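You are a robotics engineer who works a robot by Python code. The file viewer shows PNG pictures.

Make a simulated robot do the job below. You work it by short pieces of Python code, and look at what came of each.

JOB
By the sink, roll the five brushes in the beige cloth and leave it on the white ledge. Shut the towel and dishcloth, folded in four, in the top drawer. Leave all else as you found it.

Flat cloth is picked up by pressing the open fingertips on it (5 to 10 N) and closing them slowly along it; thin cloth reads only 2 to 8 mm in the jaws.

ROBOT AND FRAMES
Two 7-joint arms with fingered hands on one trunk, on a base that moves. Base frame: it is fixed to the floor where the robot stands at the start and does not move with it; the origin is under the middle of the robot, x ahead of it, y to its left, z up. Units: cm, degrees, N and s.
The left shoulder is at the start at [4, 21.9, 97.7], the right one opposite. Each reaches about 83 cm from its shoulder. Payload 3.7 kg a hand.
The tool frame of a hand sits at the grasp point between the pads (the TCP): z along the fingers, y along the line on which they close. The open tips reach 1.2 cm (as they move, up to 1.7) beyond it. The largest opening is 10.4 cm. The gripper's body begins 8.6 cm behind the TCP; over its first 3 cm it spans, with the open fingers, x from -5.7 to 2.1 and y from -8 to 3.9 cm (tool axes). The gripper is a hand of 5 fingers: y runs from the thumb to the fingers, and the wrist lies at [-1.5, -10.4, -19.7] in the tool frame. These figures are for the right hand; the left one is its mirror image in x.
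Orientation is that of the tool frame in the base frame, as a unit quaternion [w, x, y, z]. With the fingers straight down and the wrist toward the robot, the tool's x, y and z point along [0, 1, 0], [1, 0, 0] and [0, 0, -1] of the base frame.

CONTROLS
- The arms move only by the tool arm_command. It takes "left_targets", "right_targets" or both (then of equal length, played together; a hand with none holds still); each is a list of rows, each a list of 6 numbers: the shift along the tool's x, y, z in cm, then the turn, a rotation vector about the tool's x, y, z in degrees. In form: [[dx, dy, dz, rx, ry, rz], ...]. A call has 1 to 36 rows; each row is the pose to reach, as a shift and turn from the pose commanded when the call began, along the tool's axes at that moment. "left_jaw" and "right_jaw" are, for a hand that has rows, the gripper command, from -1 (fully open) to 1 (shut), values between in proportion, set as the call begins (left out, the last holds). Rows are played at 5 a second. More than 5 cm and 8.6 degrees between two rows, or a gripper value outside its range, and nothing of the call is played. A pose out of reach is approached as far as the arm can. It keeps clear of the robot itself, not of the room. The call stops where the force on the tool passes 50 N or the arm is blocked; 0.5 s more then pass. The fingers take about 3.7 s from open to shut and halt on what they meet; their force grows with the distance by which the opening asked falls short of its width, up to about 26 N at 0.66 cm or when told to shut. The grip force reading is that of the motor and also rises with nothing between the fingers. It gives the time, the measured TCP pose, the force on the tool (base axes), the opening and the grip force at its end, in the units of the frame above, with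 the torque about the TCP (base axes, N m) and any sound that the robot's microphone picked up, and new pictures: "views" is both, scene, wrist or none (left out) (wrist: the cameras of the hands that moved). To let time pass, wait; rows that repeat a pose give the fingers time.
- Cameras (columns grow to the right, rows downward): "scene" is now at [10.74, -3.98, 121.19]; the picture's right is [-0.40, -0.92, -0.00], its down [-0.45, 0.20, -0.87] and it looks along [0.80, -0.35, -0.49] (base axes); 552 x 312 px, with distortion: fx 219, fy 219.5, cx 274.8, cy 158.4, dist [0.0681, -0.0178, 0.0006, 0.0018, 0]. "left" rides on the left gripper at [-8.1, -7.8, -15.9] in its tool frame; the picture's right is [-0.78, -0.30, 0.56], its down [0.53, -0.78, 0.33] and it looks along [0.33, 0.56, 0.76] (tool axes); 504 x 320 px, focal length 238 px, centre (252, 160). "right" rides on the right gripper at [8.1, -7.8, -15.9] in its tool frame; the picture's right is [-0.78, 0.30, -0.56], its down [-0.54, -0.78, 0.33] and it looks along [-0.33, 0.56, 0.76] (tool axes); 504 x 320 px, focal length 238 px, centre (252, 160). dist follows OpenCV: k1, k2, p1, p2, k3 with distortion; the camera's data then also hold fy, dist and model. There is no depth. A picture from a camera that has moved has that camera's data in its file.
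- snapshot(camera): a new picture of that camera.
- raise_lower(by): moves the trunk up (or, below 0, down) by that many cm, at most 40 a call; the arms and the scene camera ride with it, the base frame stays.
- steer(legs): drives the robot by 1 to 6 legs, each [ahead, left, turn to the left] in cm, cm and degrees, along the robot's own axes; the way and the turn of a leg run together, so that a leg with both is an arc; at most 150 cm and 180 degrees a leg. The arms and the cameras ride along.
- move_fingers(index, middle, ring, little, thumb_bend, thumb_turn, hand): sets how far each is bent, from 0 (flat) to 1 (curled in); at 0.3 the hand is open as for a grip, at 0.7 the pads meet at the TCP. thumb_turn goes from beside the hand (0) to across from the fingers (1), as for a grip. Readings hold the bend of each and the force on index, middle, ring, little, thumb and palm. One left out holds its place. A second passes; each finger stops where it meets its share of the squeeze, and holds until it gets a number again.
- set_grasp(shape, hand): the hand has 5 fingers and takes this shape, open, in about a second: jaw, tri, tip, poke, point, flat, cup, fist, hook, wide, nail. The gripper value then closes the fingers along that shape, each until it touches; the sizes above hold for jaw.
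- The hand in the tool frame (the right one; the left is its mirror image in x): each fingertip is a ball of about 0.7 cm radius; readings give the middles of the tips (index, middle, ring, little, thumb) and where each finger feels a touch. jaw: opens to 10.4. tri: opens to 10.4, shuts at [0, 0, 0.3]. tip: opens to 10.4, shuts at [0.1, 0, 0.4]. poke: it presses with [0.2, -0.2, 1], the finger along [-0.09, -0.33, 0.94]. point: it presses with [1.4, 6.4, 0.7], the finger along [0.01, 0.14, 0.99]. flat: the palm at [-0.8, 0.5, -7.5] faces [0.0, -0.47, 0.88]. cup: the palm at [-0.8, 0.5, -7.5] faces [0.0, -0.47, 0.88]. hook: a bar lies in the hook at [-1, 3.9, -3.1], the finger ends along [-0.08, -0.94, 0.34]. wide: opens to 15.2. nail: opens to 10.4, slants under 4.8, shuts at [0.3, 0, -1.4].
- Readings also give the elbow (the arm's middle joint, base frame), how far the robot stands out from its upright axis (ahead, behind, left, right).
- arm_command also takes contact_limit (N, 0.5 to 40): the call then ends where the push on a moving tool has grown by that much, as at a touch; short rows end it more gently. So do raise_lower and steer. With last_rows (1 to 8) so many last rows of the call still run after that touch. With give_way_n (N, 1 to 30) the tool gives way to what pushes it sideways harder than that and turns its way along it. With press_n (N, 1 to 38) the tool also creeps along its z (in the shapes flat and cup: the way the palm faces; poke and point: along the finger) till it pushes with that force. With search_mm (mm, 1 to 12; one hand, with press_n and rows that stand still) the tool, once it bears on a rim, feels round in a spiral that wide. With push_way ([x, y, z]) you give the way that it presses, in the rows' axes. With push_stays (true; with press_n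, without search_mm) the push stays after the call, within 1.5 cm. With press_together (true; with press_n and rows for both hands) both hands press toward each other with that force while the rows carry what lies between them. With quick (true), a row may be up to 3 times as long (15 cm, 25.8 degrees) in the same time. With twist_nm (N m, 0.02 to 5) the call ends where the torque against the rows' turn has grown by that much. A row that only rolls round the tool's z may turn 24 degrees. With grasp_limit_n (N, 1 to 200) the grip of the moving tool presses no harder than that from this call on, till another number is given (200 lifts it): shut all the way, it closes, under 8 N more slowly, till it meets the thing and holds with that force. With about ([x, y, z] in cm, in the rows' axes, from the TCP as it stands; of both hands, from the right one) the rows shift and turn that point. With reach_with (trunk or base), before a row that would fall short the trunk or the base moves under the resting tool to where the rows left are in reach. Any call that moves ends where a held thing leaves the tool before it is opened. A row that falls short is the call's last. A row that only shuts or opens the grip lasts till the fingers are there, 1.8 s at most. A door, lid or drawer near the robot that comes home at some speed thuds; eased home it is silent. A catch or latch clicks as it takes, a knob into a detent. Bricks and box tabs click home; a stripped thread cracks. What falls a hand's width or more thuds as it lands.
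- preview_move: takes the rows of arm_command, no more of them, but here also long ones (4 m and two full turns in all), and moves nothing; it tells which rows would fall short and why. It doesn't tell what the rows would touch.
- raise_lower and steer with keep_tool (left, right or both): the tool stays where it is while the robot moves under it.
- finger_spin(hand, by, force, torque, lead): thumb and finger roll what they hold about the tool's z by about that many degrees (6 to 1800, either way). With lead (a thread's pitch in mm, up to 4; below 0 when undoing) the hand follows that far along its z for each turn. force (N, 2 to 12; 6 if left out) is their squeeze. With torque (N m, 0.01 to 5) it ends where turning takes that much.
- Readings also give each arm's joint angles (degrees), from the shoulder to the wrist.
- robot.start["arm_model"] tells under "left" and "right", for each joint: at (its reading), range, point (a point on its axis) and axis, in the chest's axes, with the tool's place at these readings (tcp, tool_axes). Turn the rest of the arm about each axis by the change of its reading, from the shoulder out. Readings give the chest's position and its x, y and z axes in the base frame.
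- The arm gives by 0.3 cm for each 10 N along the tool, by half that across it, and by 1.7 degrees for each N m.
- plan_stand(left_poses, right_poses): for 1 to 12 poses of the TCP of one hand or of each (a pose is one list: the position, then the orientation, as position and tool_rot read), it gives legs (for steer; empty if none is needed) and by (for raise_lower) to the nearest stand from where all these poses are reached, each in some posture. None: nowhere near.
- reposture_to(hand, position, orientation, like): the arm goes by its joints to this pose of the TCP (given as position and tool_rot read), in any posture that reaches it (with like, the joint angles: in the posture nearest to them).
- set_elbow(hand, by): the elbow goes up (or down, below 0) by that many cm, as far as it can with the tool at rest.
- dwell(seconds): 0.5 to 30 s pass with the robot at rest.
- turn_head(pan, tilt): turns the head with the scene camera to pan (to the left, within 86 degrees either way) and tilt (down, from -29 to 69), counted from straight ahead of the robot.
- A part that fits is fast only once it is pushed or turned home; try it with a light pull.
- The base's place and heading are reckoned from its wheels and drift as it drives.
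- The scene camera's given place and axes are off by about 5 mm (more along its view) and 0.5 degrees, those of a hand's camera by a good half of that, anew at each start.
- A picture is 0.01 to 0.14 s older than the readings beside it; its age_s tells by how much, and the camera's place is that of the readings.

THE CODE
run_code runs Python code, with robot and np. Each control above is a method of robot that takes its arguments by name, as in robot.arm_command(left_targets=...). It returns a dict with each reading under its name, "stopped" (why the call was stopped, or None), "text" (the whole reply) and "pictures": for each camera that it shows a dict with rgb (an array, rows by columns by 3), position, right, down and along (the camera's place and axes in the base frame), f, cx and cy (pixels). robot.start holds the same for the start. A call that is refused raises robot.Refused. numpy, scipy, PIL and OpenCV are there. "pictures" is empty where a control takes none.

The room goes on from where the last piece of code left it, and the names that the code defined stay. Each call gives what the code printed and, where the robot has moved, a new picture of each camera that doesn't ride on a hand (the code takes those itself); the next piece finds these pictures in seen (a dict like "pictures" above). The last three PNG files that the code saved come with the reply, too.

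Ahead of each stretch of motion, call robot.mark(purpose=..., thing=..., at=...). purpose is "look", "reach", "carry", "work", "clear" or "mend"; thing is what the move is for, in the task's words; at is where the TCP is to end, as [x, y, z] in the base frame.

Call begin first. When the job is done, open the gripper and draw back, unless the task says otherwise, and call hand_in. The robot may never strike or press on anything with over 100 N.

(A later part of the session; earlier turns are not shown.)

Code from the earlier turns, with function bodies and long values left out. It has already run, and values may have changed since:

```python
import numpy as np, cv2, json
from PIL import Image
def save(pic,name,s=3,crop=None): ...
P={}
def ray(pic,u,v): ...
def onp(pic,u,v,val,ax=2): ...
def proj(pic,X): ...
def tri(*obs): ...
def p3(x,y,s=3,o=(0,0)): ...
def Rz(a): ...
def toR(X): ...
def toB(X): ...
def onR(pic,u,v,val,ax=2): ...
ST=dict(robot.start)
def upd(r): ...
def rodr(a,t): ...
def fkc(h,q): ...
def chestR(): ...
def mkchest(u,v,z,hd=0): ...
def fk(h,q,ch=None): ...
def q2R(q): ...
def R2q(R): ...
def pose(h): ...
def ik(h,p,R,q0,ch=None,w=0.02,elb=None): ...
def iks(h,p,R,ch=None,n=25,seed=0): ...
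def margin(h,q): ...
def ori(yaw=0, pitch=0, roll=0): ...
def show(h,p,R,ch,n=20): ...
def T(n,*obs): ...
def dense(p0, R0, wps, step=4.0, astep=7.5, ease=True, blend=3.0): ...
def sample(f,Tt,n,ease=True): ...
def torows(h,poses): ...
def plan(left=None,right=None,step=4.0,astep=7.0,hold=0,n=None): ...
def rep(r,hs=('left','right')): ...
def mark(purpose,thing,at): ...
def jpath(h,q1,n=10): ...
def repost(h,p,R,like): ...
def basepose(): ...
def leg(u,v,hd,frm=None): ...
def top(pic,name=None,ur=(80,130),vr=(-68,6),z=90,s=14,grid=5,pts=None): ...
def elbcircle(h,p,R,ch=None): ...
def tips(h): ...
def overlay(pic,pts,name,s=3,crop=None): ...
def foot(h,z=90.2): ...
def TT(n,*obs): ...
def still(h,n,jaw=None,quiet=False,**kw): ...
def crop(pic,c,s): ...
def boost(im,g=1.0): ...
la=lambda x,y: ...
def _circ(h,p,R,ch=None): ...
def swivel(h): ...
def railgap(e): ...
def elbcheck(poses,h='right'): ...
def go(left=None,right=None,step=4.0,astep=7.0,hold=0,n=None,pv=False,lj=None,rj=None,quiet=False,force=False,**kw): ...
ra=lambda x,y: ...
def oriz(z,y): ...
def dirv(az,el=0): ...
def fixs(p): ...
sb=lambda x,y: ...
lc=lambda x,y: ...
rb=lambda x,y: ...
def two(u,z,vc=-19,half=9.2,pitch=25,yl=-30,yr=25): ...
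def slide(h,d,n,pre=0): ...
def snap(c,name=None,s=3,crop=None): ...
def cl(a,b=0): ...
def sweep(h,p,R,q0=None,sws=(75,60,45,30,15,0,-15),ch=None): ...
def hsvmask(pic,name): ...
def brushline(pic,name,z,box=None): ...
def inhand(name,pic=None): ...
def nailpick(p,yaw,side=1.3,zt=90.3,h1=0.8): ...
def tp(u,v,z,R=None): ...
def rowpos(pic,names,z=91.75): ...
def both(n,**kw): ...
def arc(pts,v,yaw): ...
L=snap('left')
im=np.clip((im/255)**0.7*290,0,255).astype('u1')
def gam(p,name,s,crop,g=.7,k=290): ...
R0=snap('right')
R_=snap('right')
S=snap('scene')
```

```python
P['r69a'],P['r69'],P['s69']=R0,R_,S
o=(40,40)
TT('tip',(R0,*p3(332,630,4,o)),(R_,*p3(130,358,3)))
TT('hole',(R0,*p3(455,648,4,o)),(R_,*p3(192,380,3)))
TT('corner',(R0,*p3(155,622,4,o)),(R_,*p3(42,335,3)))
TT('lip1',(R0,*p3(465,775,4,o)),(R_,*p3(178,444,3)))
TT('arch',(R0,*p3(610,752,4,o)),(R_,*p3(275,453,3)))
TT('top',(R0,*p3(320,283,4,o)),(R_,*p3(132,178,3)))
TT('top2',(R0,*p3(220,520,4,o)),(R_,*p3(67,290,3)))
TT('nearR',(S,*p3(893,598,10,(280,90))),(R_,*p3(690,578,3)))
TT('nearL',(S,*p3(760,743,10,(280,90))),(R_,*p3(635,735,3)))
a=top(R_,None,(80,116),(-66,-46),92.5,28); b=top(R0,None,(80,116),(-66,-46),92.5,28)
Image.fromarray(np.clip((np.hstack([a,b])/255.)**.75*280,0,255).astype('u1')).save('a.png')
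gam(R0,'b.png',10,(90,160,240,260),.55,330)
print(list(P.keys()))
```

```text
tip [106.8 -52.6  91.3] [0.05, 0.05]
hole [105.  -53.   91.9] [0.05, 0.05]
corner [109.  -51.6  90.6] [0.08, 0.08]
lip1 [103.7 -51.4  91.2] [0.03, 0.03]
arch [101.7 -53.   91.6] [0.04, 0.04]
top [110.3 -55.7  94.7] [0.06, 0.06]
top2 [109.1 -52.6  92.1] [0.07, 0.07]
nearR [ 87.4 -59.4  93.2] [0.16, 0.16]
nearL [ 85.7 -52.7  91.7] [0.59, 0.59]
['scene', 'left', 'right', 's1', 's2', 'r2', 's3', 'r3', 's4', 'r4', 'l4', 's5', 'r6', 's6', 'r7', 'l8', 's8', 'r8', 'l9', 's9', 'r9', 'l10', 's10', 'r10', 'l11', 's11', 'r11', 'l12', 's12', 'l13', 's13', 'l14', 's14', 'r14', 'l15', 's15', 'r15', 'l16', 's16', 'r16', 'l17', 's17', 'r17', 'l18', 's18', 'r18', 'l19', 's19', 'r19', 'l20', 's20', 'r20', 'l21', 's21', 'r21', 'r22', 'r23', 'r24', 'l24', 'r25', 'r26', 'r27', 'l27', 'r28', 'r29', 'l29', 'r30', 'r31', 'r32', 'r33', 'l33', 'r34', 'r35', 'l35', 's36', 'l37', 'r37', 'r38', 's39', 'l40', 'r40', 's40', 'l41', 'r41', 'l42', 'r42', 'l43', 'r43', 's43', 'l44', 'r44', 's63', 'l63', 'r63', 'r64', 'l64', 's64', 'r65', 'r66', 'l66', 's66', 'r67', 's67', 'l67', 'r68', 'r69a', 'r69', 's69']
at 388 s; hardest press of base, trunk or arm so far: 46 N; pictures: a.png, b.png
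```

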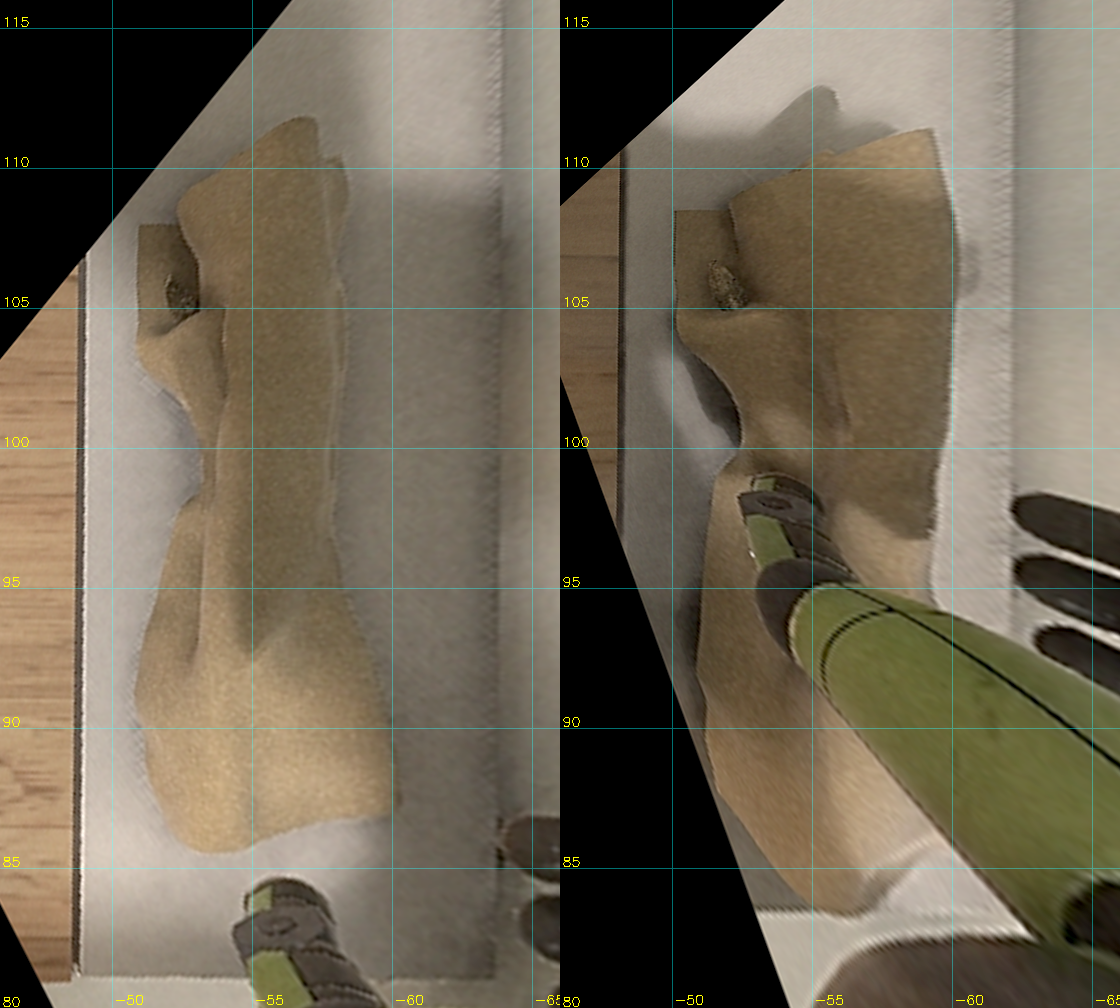

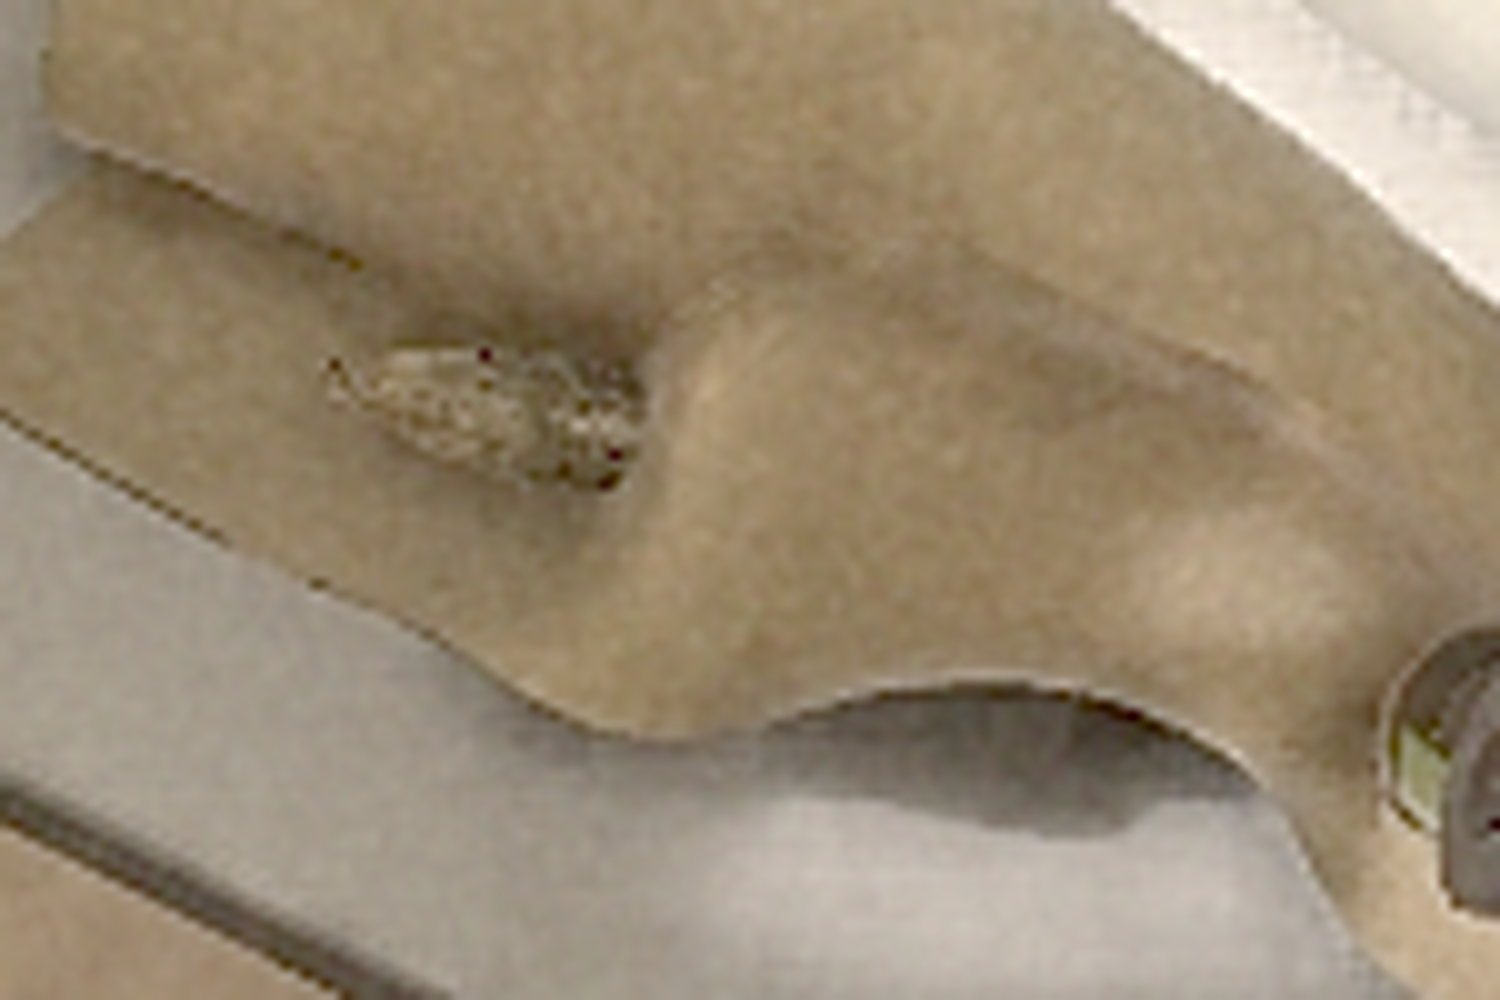

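```python
mark('look','brush under the lip of the beige cloth',[96,-42,95.5])
path=[([94,-46,101],ori(-80,22)),([96,-42,95.5],ori(-84,46))]
sweep('right',*path[-1],sws=(80,60,45))
go(right=path,step=3,astep=6,pv=True);
```

```text
  sw 80 [  52.   45.  -76.   97.   -9. -132.  110.] elb [ 72.8 -42.1 107.5] gap 9.6 err 0.0
  sw 60 [  35.   38.  -50.   97.  -33. -127.   91.] elb [ 69.6 -39.6 101.3] gap 13.1 err 0.0
  sw 45 [  27.   30.  -35.   97.  -48. -119.   81.] elb [ 67.6 -36.2  97.3] gap 17.7 err 0.0
swivel, rail gap now, with drift: (84, np.float64(5.1), np.float64(5.1))
9 rows: every row is in reach
at 388 s; hardest press of base, trunk or arm so far: 46 N; pictures: scene
```

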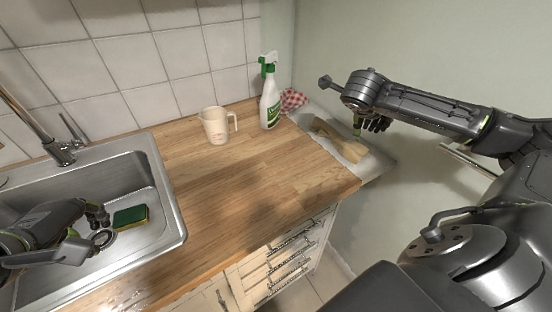

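```python
path=[([92,-47,101],ori(-68,22)),([95,-43,96],ori(-58,44))]
sweep('right',*path[-1],sws=(80,60,45))
mark('look','brush under the lip of the beige cloth',[95,-43,96])
r=go(right=path,step=3,astep=6)
R_=snap('right'); P['r70']=R_
gam(R_,'a.png',3,(0,0,504,320))
x=proj(R_,toB([103,-53,92]))[0].astype(int); gam(R_,'b.png',10,(max(0,x[0]-70),max(0,x[1]-55),x[0]+70,x[1]+55),.55,320)
```

```text
sw 80 [  31.   60.  -58.  118.  -21. -109.  100.] elb [ 63.4 -47.8 107.4] gap 3.9 err 0.0
  sw 60 [  11.   48.  -31.  118.  -35. -100.   84.] elb [ 59.6 -44.1 100.5] gap 9.2 err 0.0
  sw 45 [  4.  37. -18. 118. -43. -92.  74.] elb [ 57.5 -39.7  96.1] gap 15.1 err 0.0
t 390.2 stopped: None
  right [ 95.  -43.   96.1] z [0.36, -0.59, -0.72] yaw -58 F [-0.2  1.7  1.9] w 3.56 gf 0.1 ff [0.0, 0.0, 0.0, 0.0, 0.1, 0.1] elb [ 62.8 -47.2 106.2] q [  27.   58.  -53.  119.  -24. -108.   97.]
at 390 s; hardest press of base, trunk or arm so far: 46 N; pictures: scene, a.png, b.png
```

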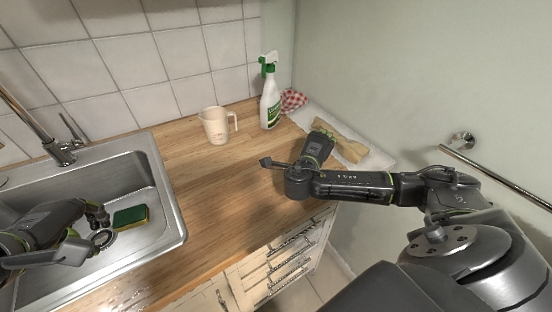

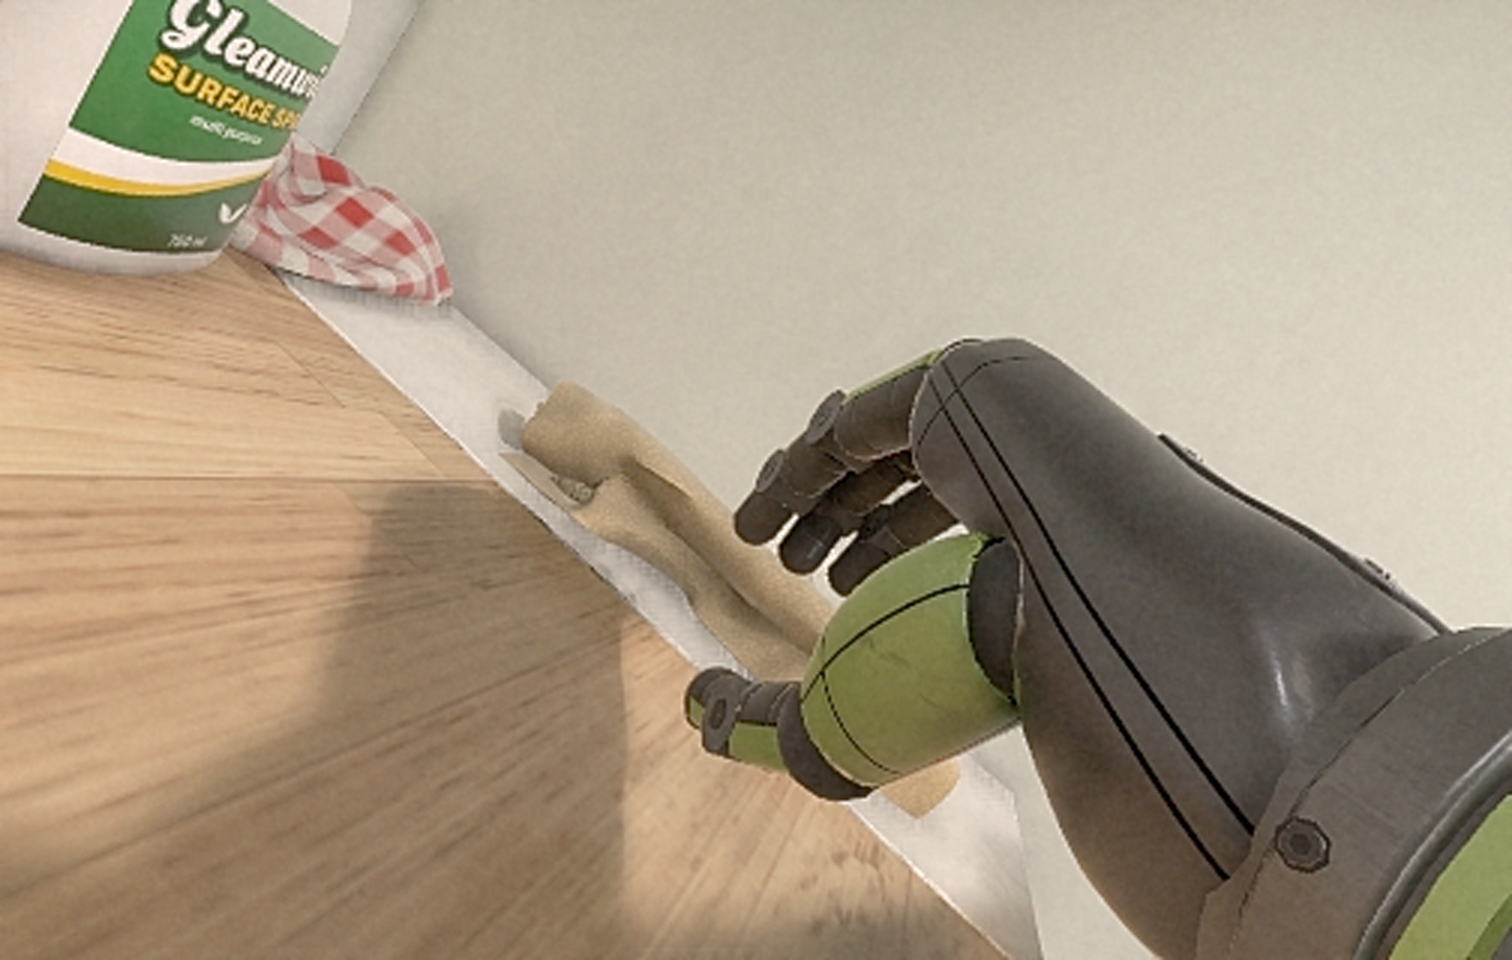

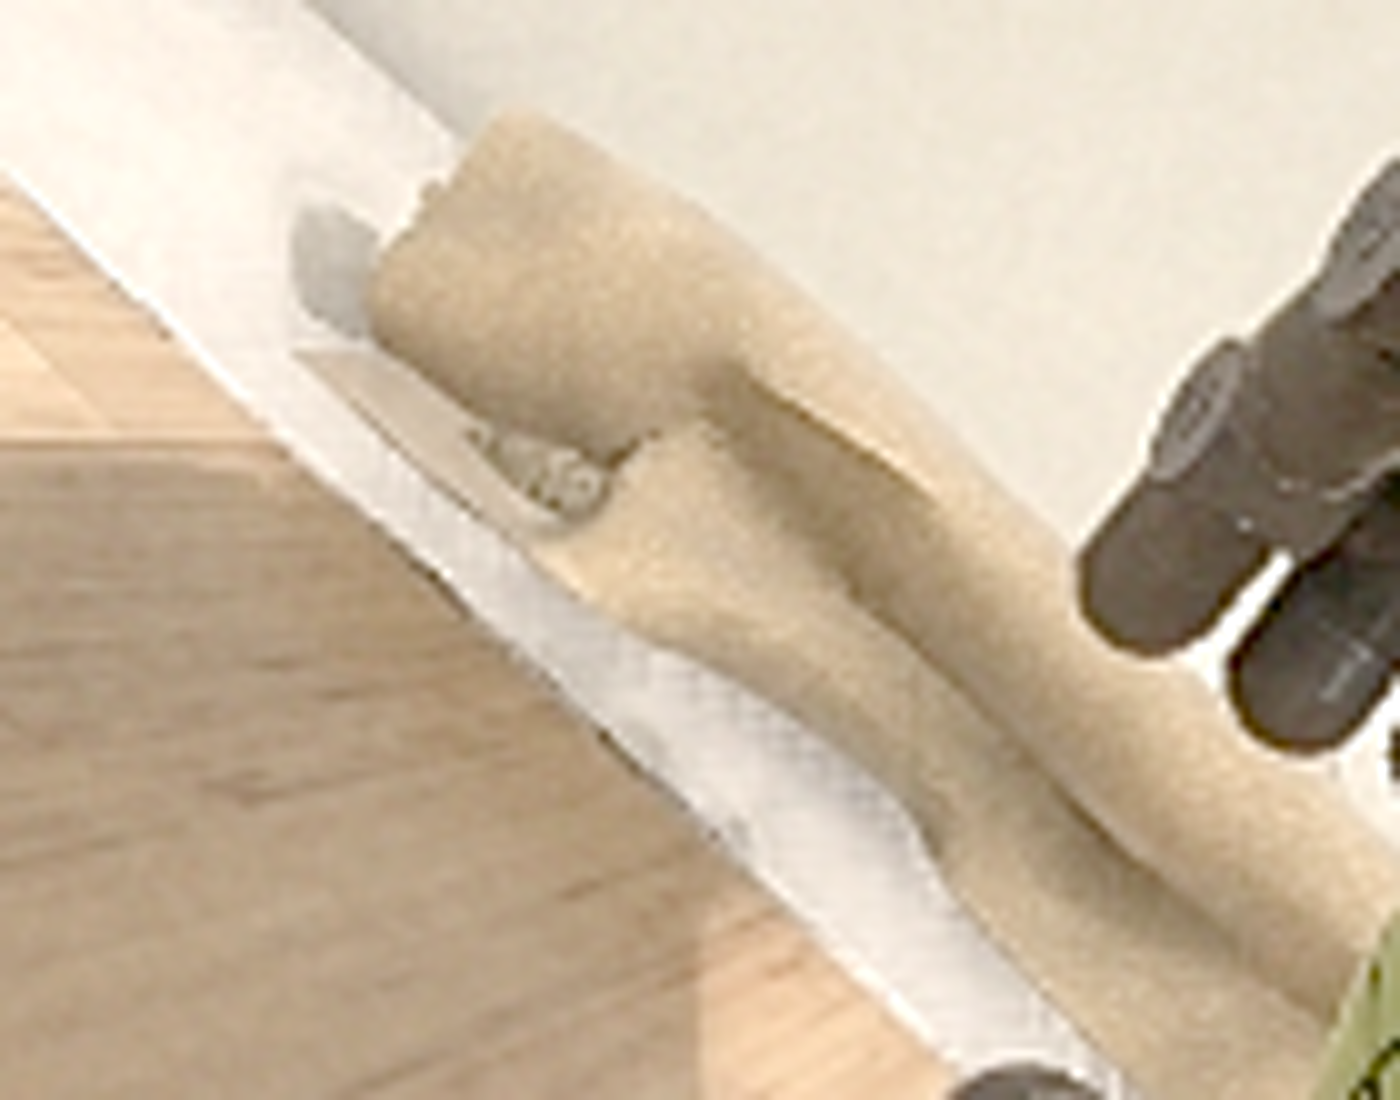

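```python
ks=['r34','l35','r35','l37','r37','r38','l40','r40','l41','r41','l42','r42']
ims=[top(P[k],None,(82,112),(-31,-1),92,15) for k in ks]
for im,k in zip(ims,ks): cv2.putText(im,k,(200,20),0,.7,(255,255,255),2)
Image.fromarray(np.vstack([np.hstack(ims[i:i+4]) for i in (0,4,8)])).save('a.png')
ks=['l43','r43','l44','r44']
Image.fromarray(np.vstack([np.hstack([cv2.resize(P[k]['rgb'],None,fx=1.7,fy=1.7,interpolation=cv2.INTER_CUBIC) for k in ks[i:i+2]]) for i in (0,2)])).save('b.png')
gam(P['r65'],'c.png',10,(120,140,240,230),.8,270)
```

```text
at 390 s; hardest press of base, trunk or arm so far: 46 N; pictures: a.png, b.png, c.png
```

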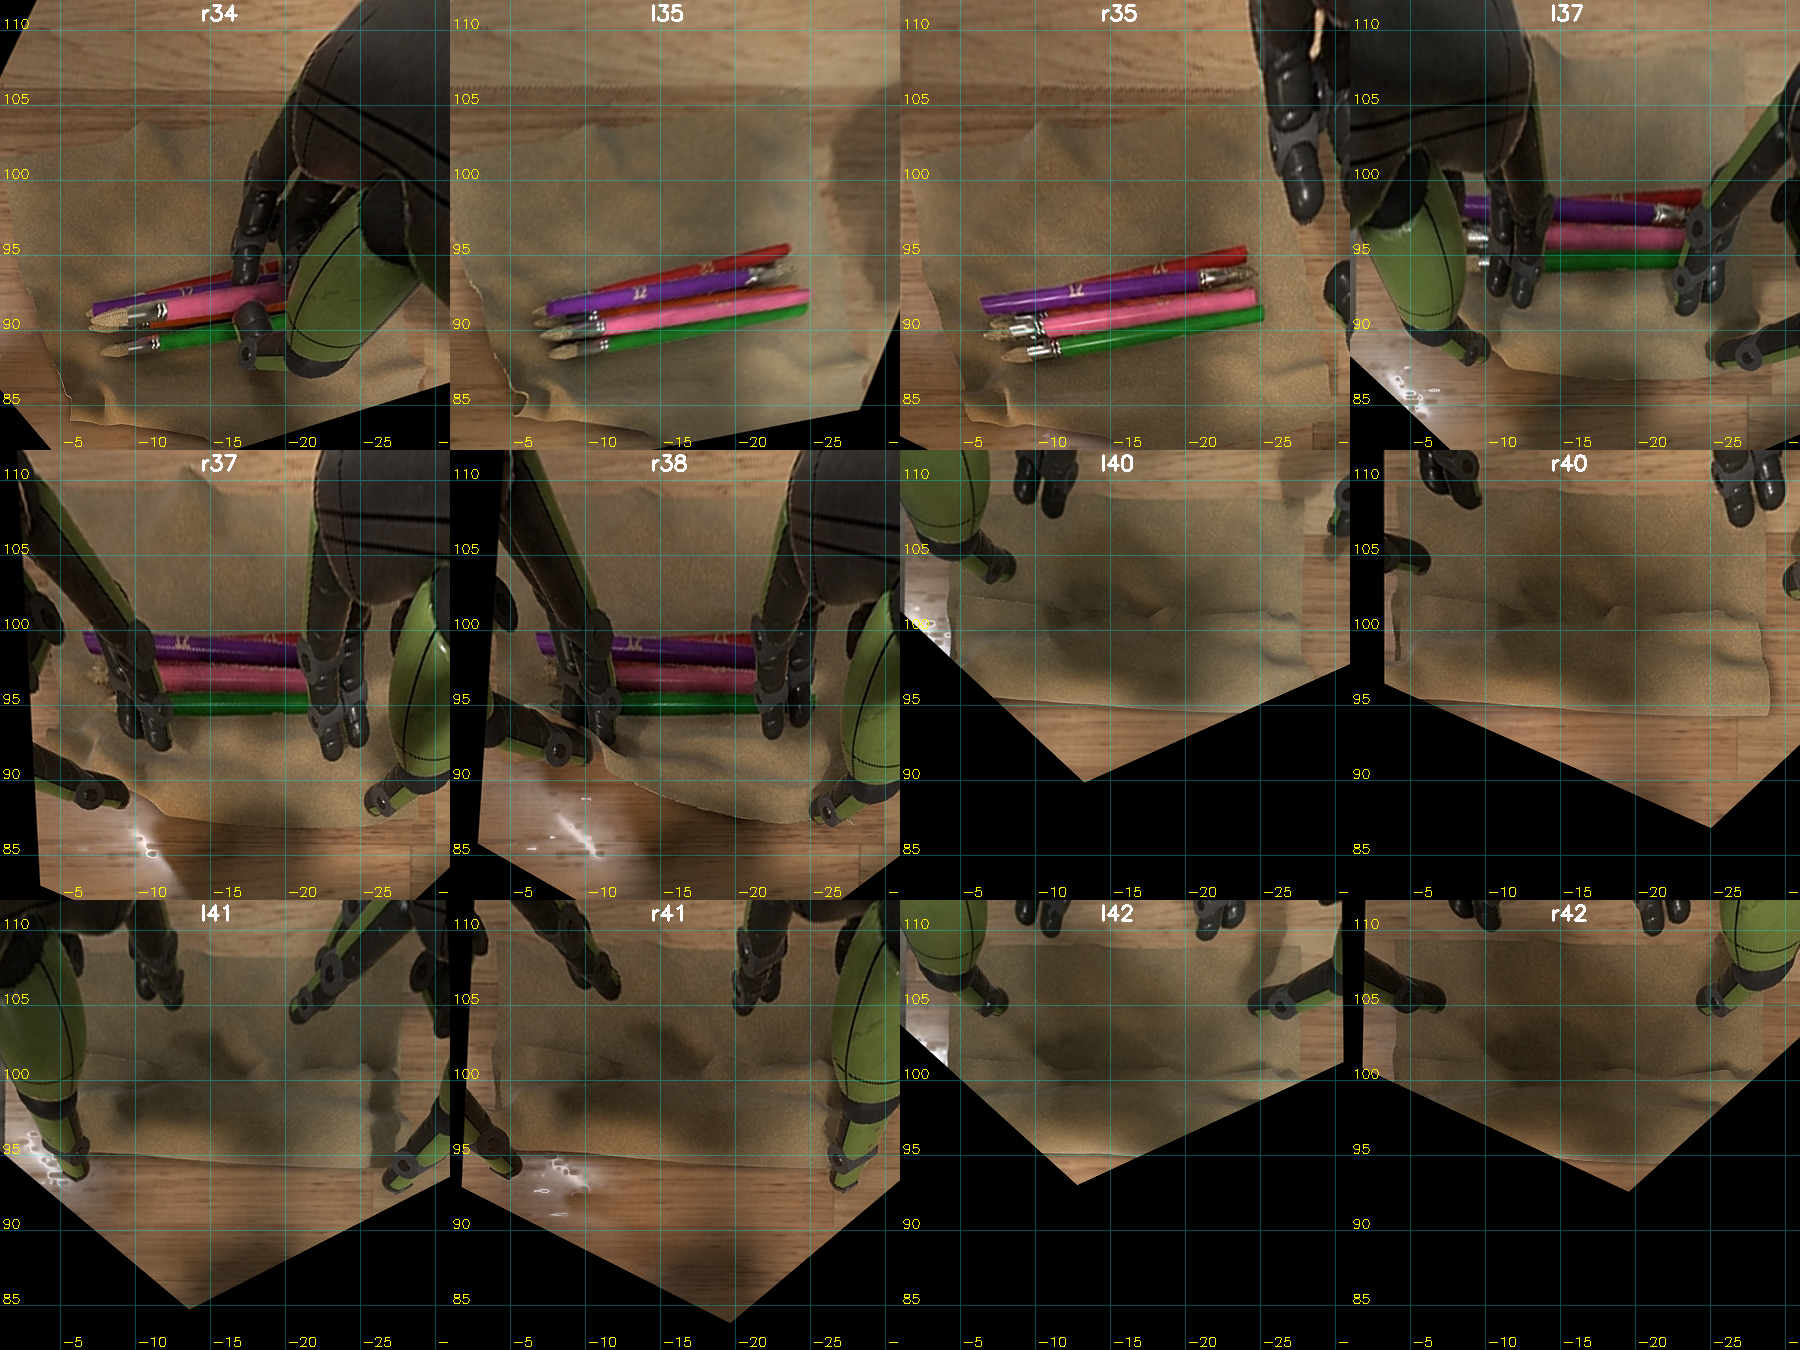

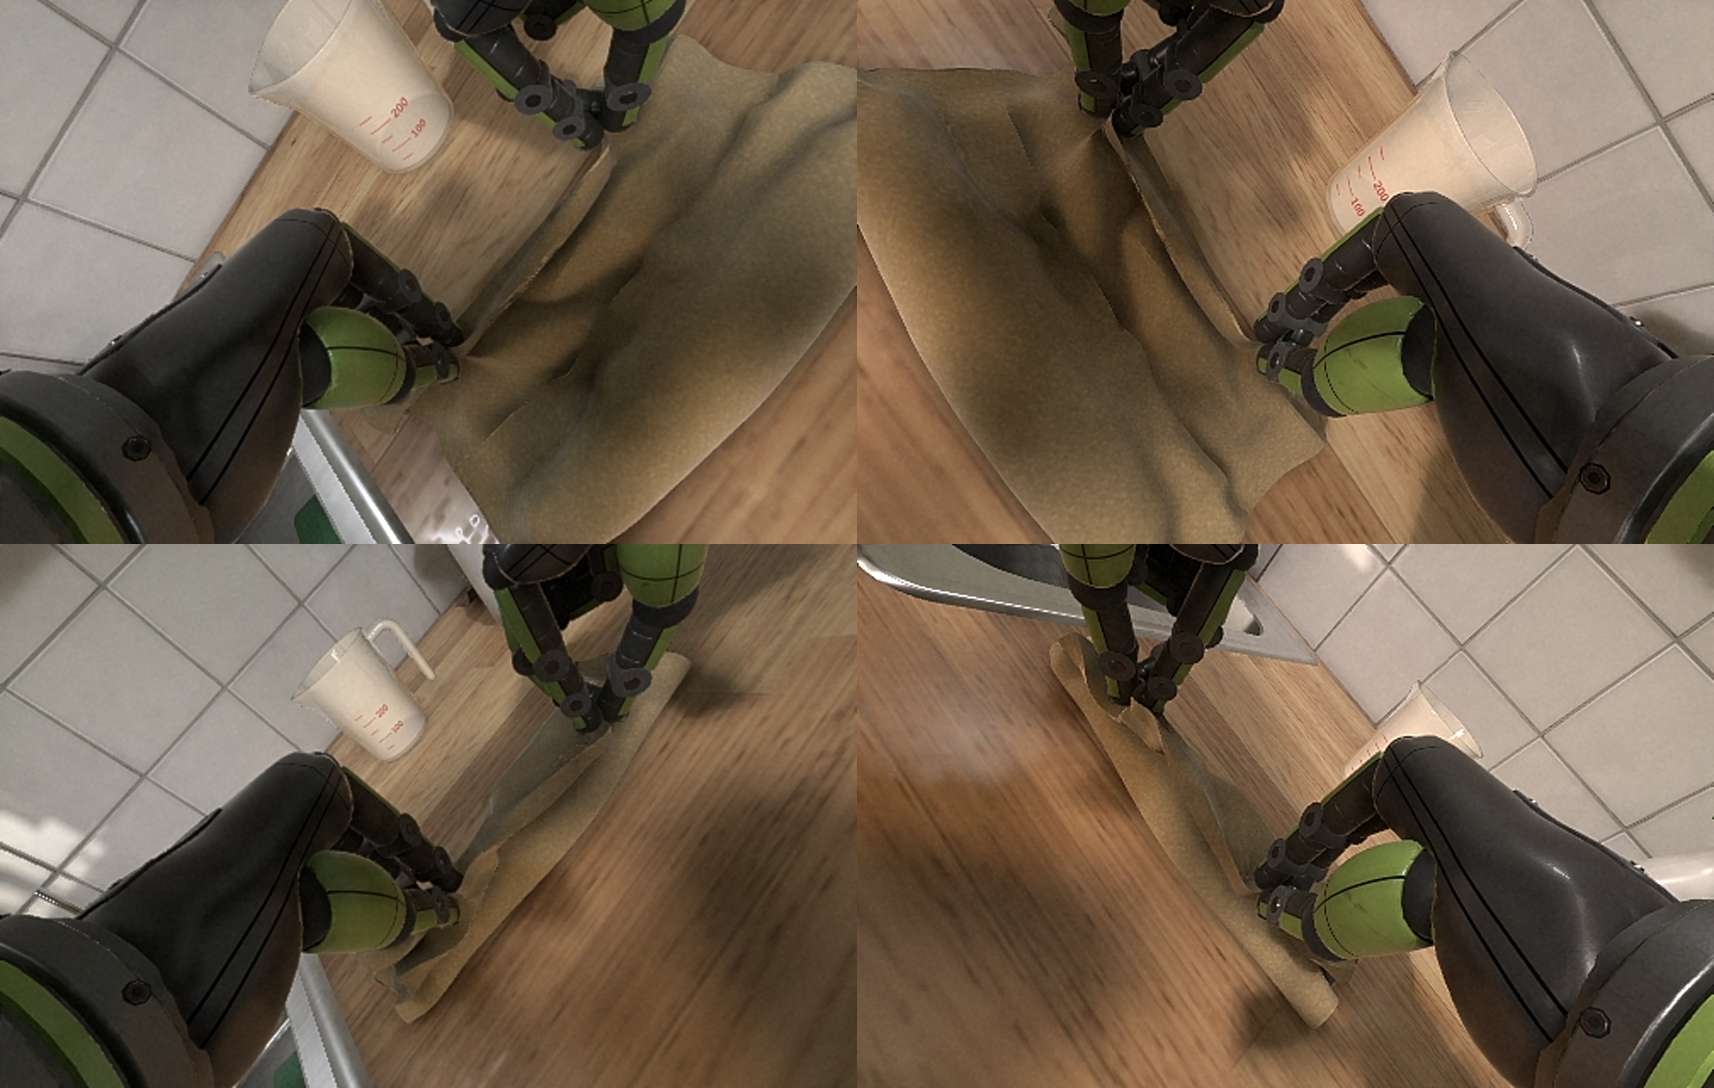

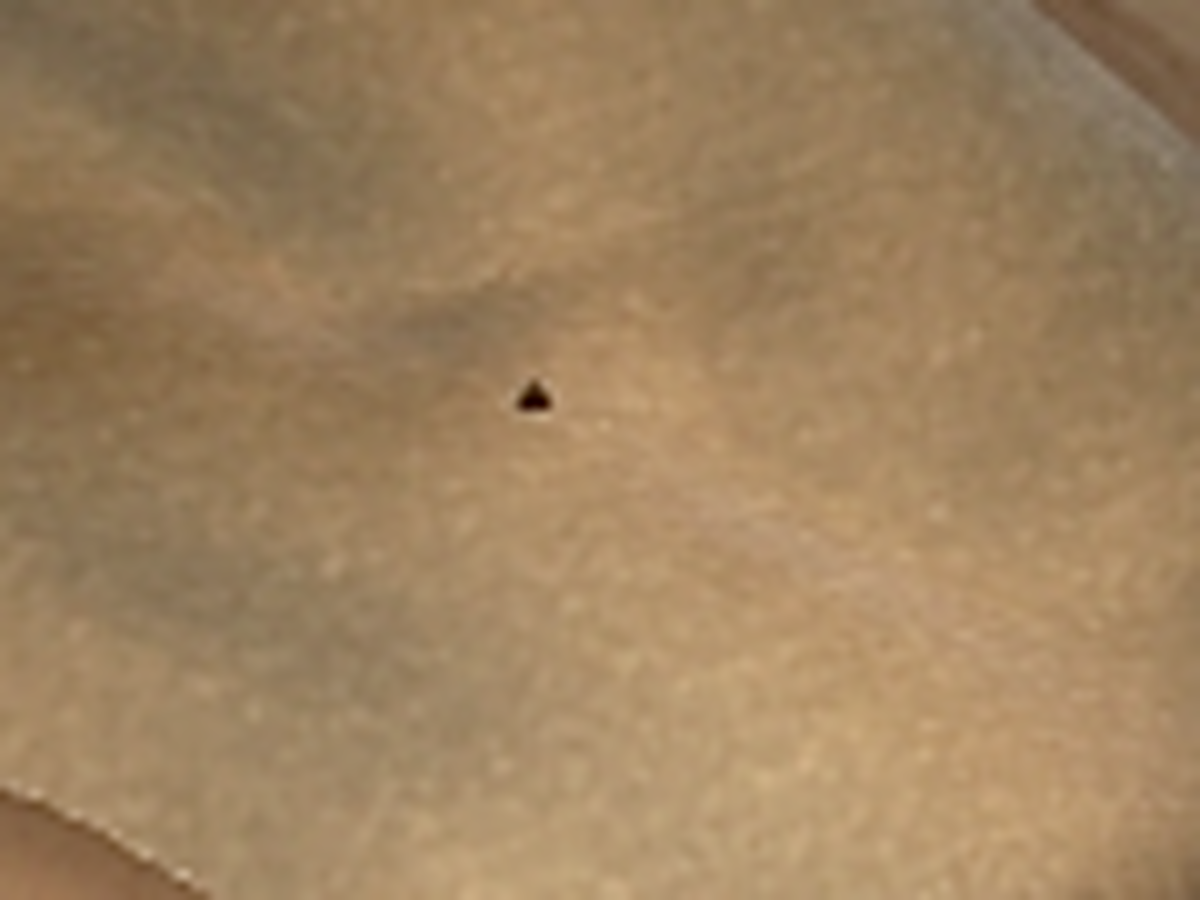

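```python
mark('mend','roll of brushes in the beige cloth',[99,-55.6,92.4])
r=go(right=[([97,-48,100],ori(-72,24)),([99,-55.5,98],ori(-87,2)),([99,-55.5,96],ori(-88,0))],rj=-0.2,step=3,astep=6.5)
R_=snap('right'); P['r71']=R_
gam(R_,'a.png',3,(0,0,504,320)); print(tips('right'))
```

```text
t 392.6 stopped: None
  right [ 99.  -55.5  96. ] z [-0.0, -0.0, -1.0] yaw -88 F [-0.1 -0.1  0.2] w 6.3 gf 0.1 ff [0.1, 0.0, 0.1, 0.0, 0.0, 0.0] elb [ 68.4 -46.  108.8] q [  44.   53.  -26.   78.   20. -105.   83.]
[[ 99.8 -59.2  95.6]
 [ 98.  -59.3  95.6]
 [ 96.4 -59.5  96. ]
 [ 95.  -59.8  97.2]
 [ 98.9 -51.6  95.7]]
at 393 s; hardest press of base, trunk or arm so far: 46 N; pictures: scene, a.png
```

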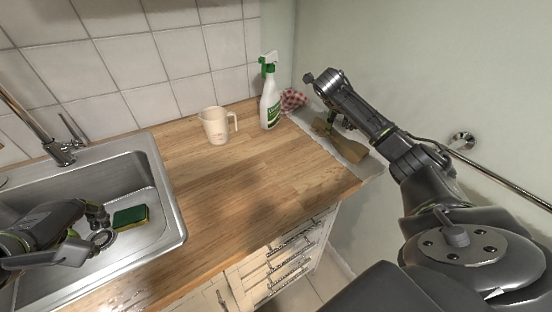

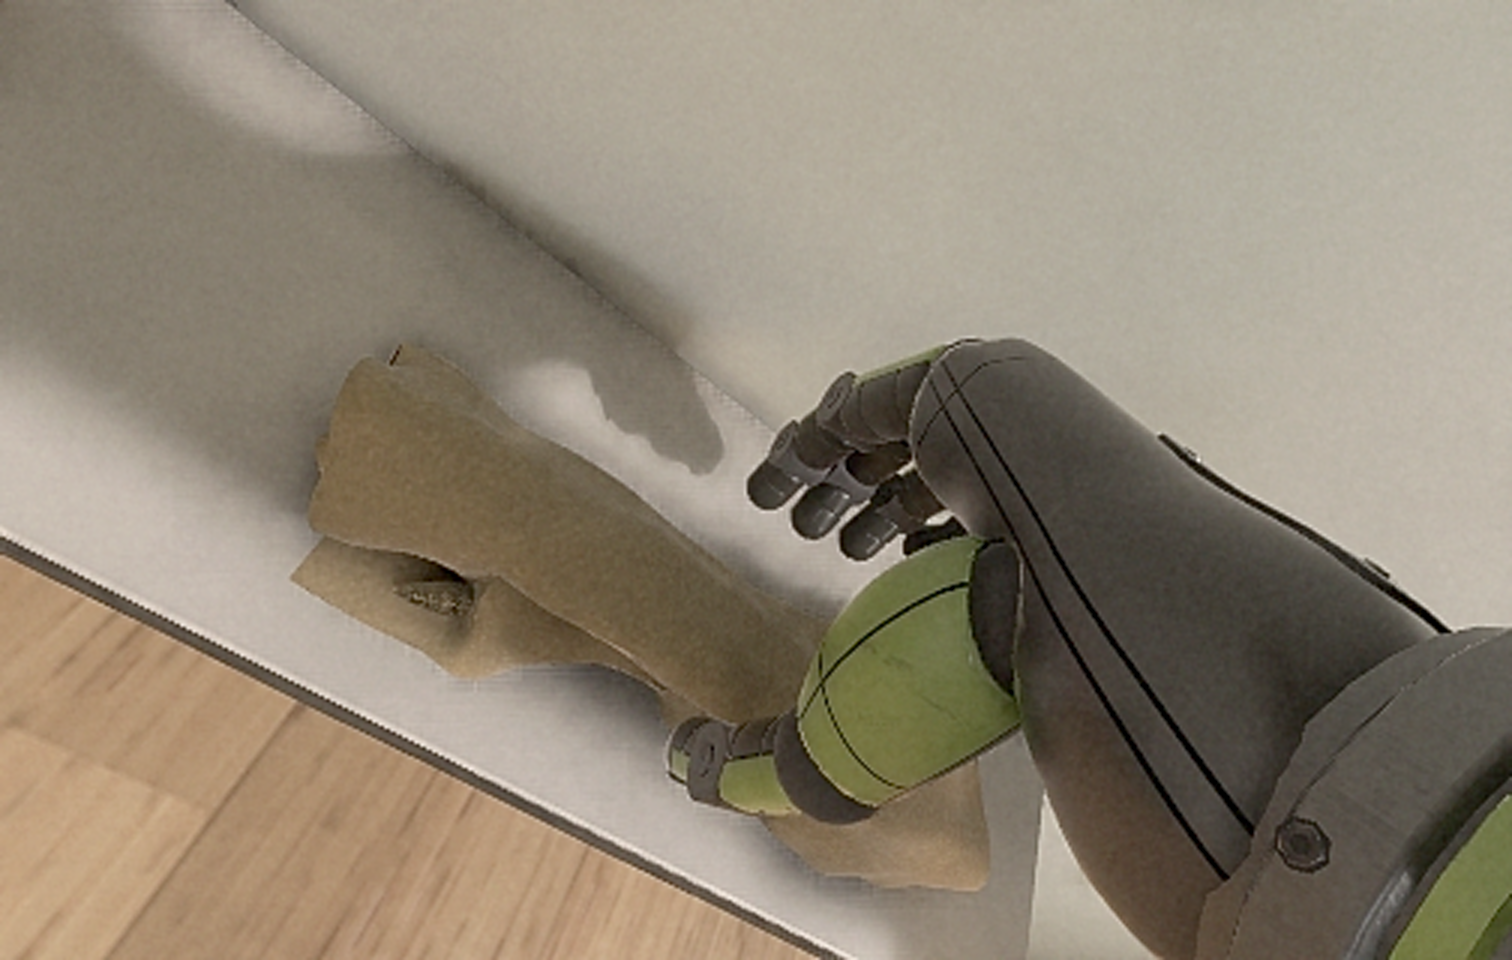

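```python
r=go(right=[([99,-55.5,92.35],ori(-88,0))],step=1.5,contact_limit=4)
r=still('right',6,jaw=0.45,grasp_limit_n=4)
R_=snap('right'); gam(R_,'a.png',3,(0,0,504,320)); print(tips('right'),ST['right_touch'])
```

```text
t 394.4 stopped: None
  right [ 99.  -55.5  92.4] z [0.01, 0.0, -1.0] yaw -88 F [0.  0.5 0.3] w 6.3 gf 0.1 ff [0.0, 0.1, 0.0, 0.0, 0.1, 0.0] elb [ 67.7 -45.9 107.8] q [  40.   53.  -27.   77.   21. -100.   86.]
t 396.6 stopped: None
  right [ 99.  -55.5  92.4] z [0.01, 0.0, -1.0] yaw -88 F [-0.2  0.5  0.9] w 2.46 gf 0.7 ff [0.0, 0.0, 0.1, 0.0, 0.0, 0.0] elb [ 67.8 -45.9 107.8] q [  40.   53.  -27.   77.   21. -100.   86.]
[[ 99.6 -57.3  92. ]
 [ 98.  -57.3  91.9]
 [ 96.2 -57.   92.3]
 [ 94.9 -57.2  93.6]
 [ 99.1 -53.2  92. ]] [None, [-1.14, 0.08, 0.95], None, None, [0.11, -1.06, 0.61]]
at 397 s; hardest press of base, trunk or arm so far: 46 N; pictures: scene, a.png
```

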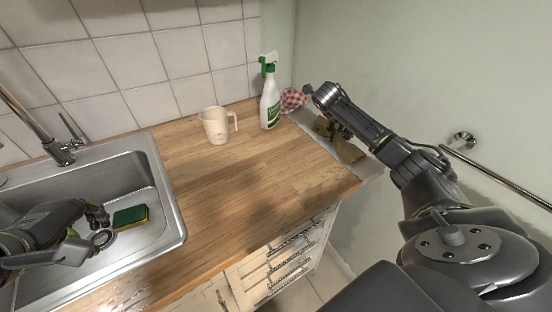

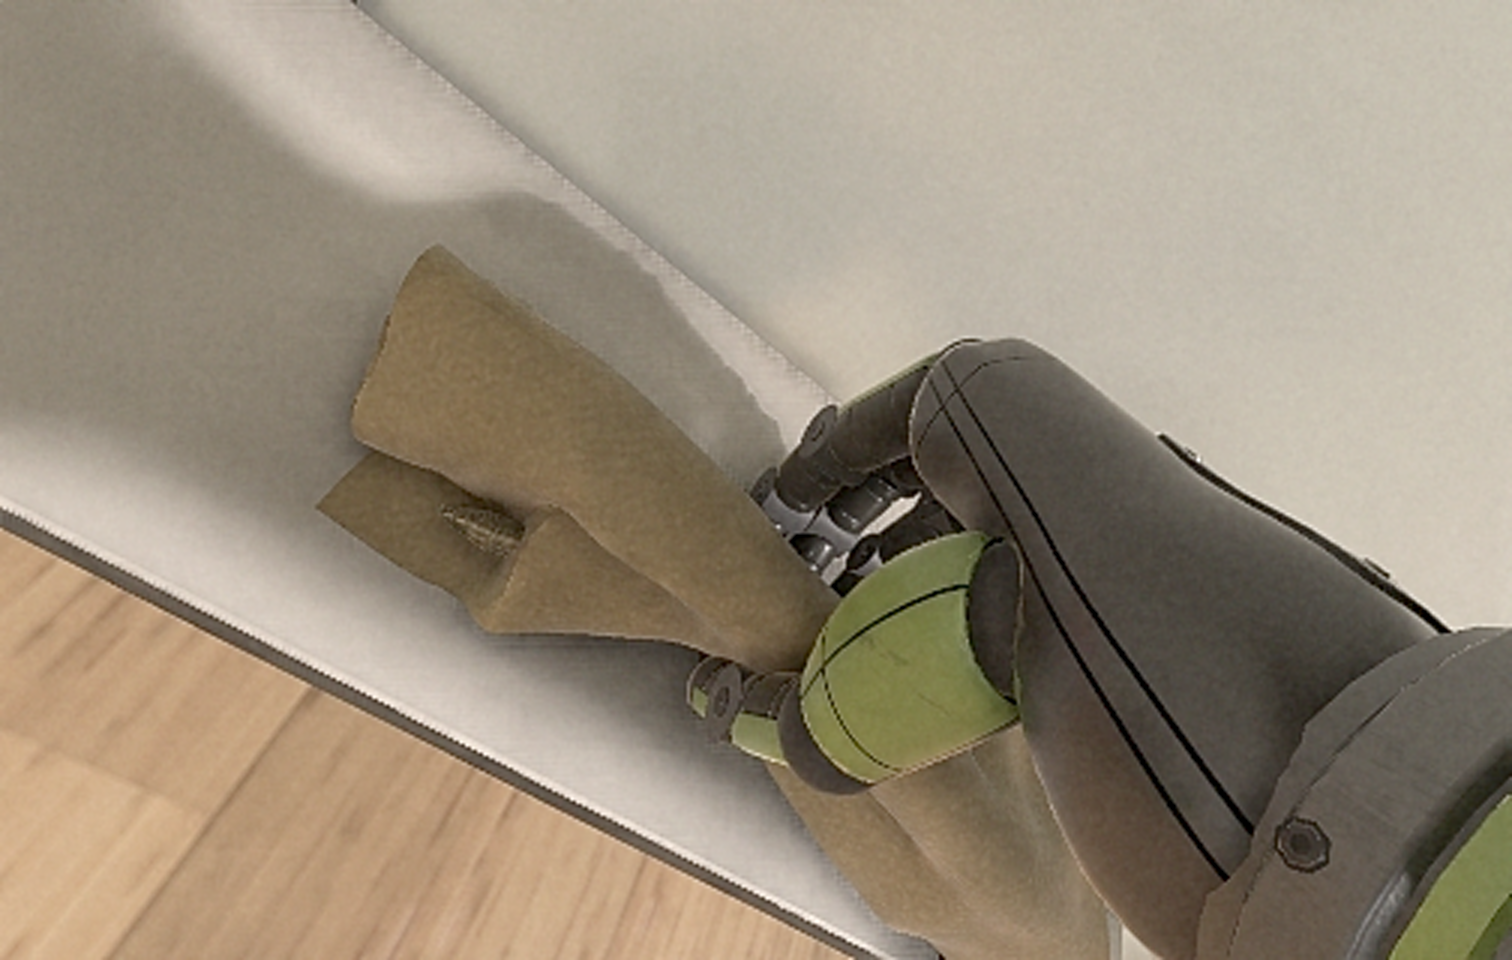

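```python
mark('mend','roll of brushes in the beige cloth',[95.5,-20,92.4])
r=go(right=[([98.6,-48,92.5],ori(-78,0)),([96.5,-32,92.5],ori(-28,0)),([95.5,-20,92.45],ori(2,0))],left=[([90,2,101],ori(-35,10))],rj=0.55,step=2.2,astep=5)
R_=snap('right','b.png',3); L=snap('left','a.png',3); P['r72'],P['l72']=R_,L; print(tips('right'))
```

```text
t 402.3 stopped: None
  left [ 90.    2.1 101. ] z [0.14, -0.1, -0.99] yaw -35 F [-1.2  0.3 -0.8] w 3.22 gf 0.1 ff [0.0, 0.1, 0.0, 0.0, 0.1, 0.0] elb [ 79.1  40.2 114.5] q [ 74.  37. -80. 132.  40. -74.  61.]
  right [ 95.5 -20.1  92.3] z [0.0, -0.0, -1.0] yaw 2 F [-0.3 -0.1  0.1] w 1.84 gf 0.1 ff [0.0, 0.1, 0.1, 0.1, 0.0, 0.0] elb [ 67.2 -43.8 104.3] q [ 34.  48. -42. 123.  32. -84.  50.]
[[ 97.1 -19.4  91.9]
 [ 97.  -21.1  92.1]
 [ 96.5 -22.8  92.3]
 [ 96.9 -24.3  93.5]
 [ 93.5 -20.2  92. ]]
at 404 s; hardest press of base, trunk or arm so far: 46 N; pictures: scene, b.png, a.png
```

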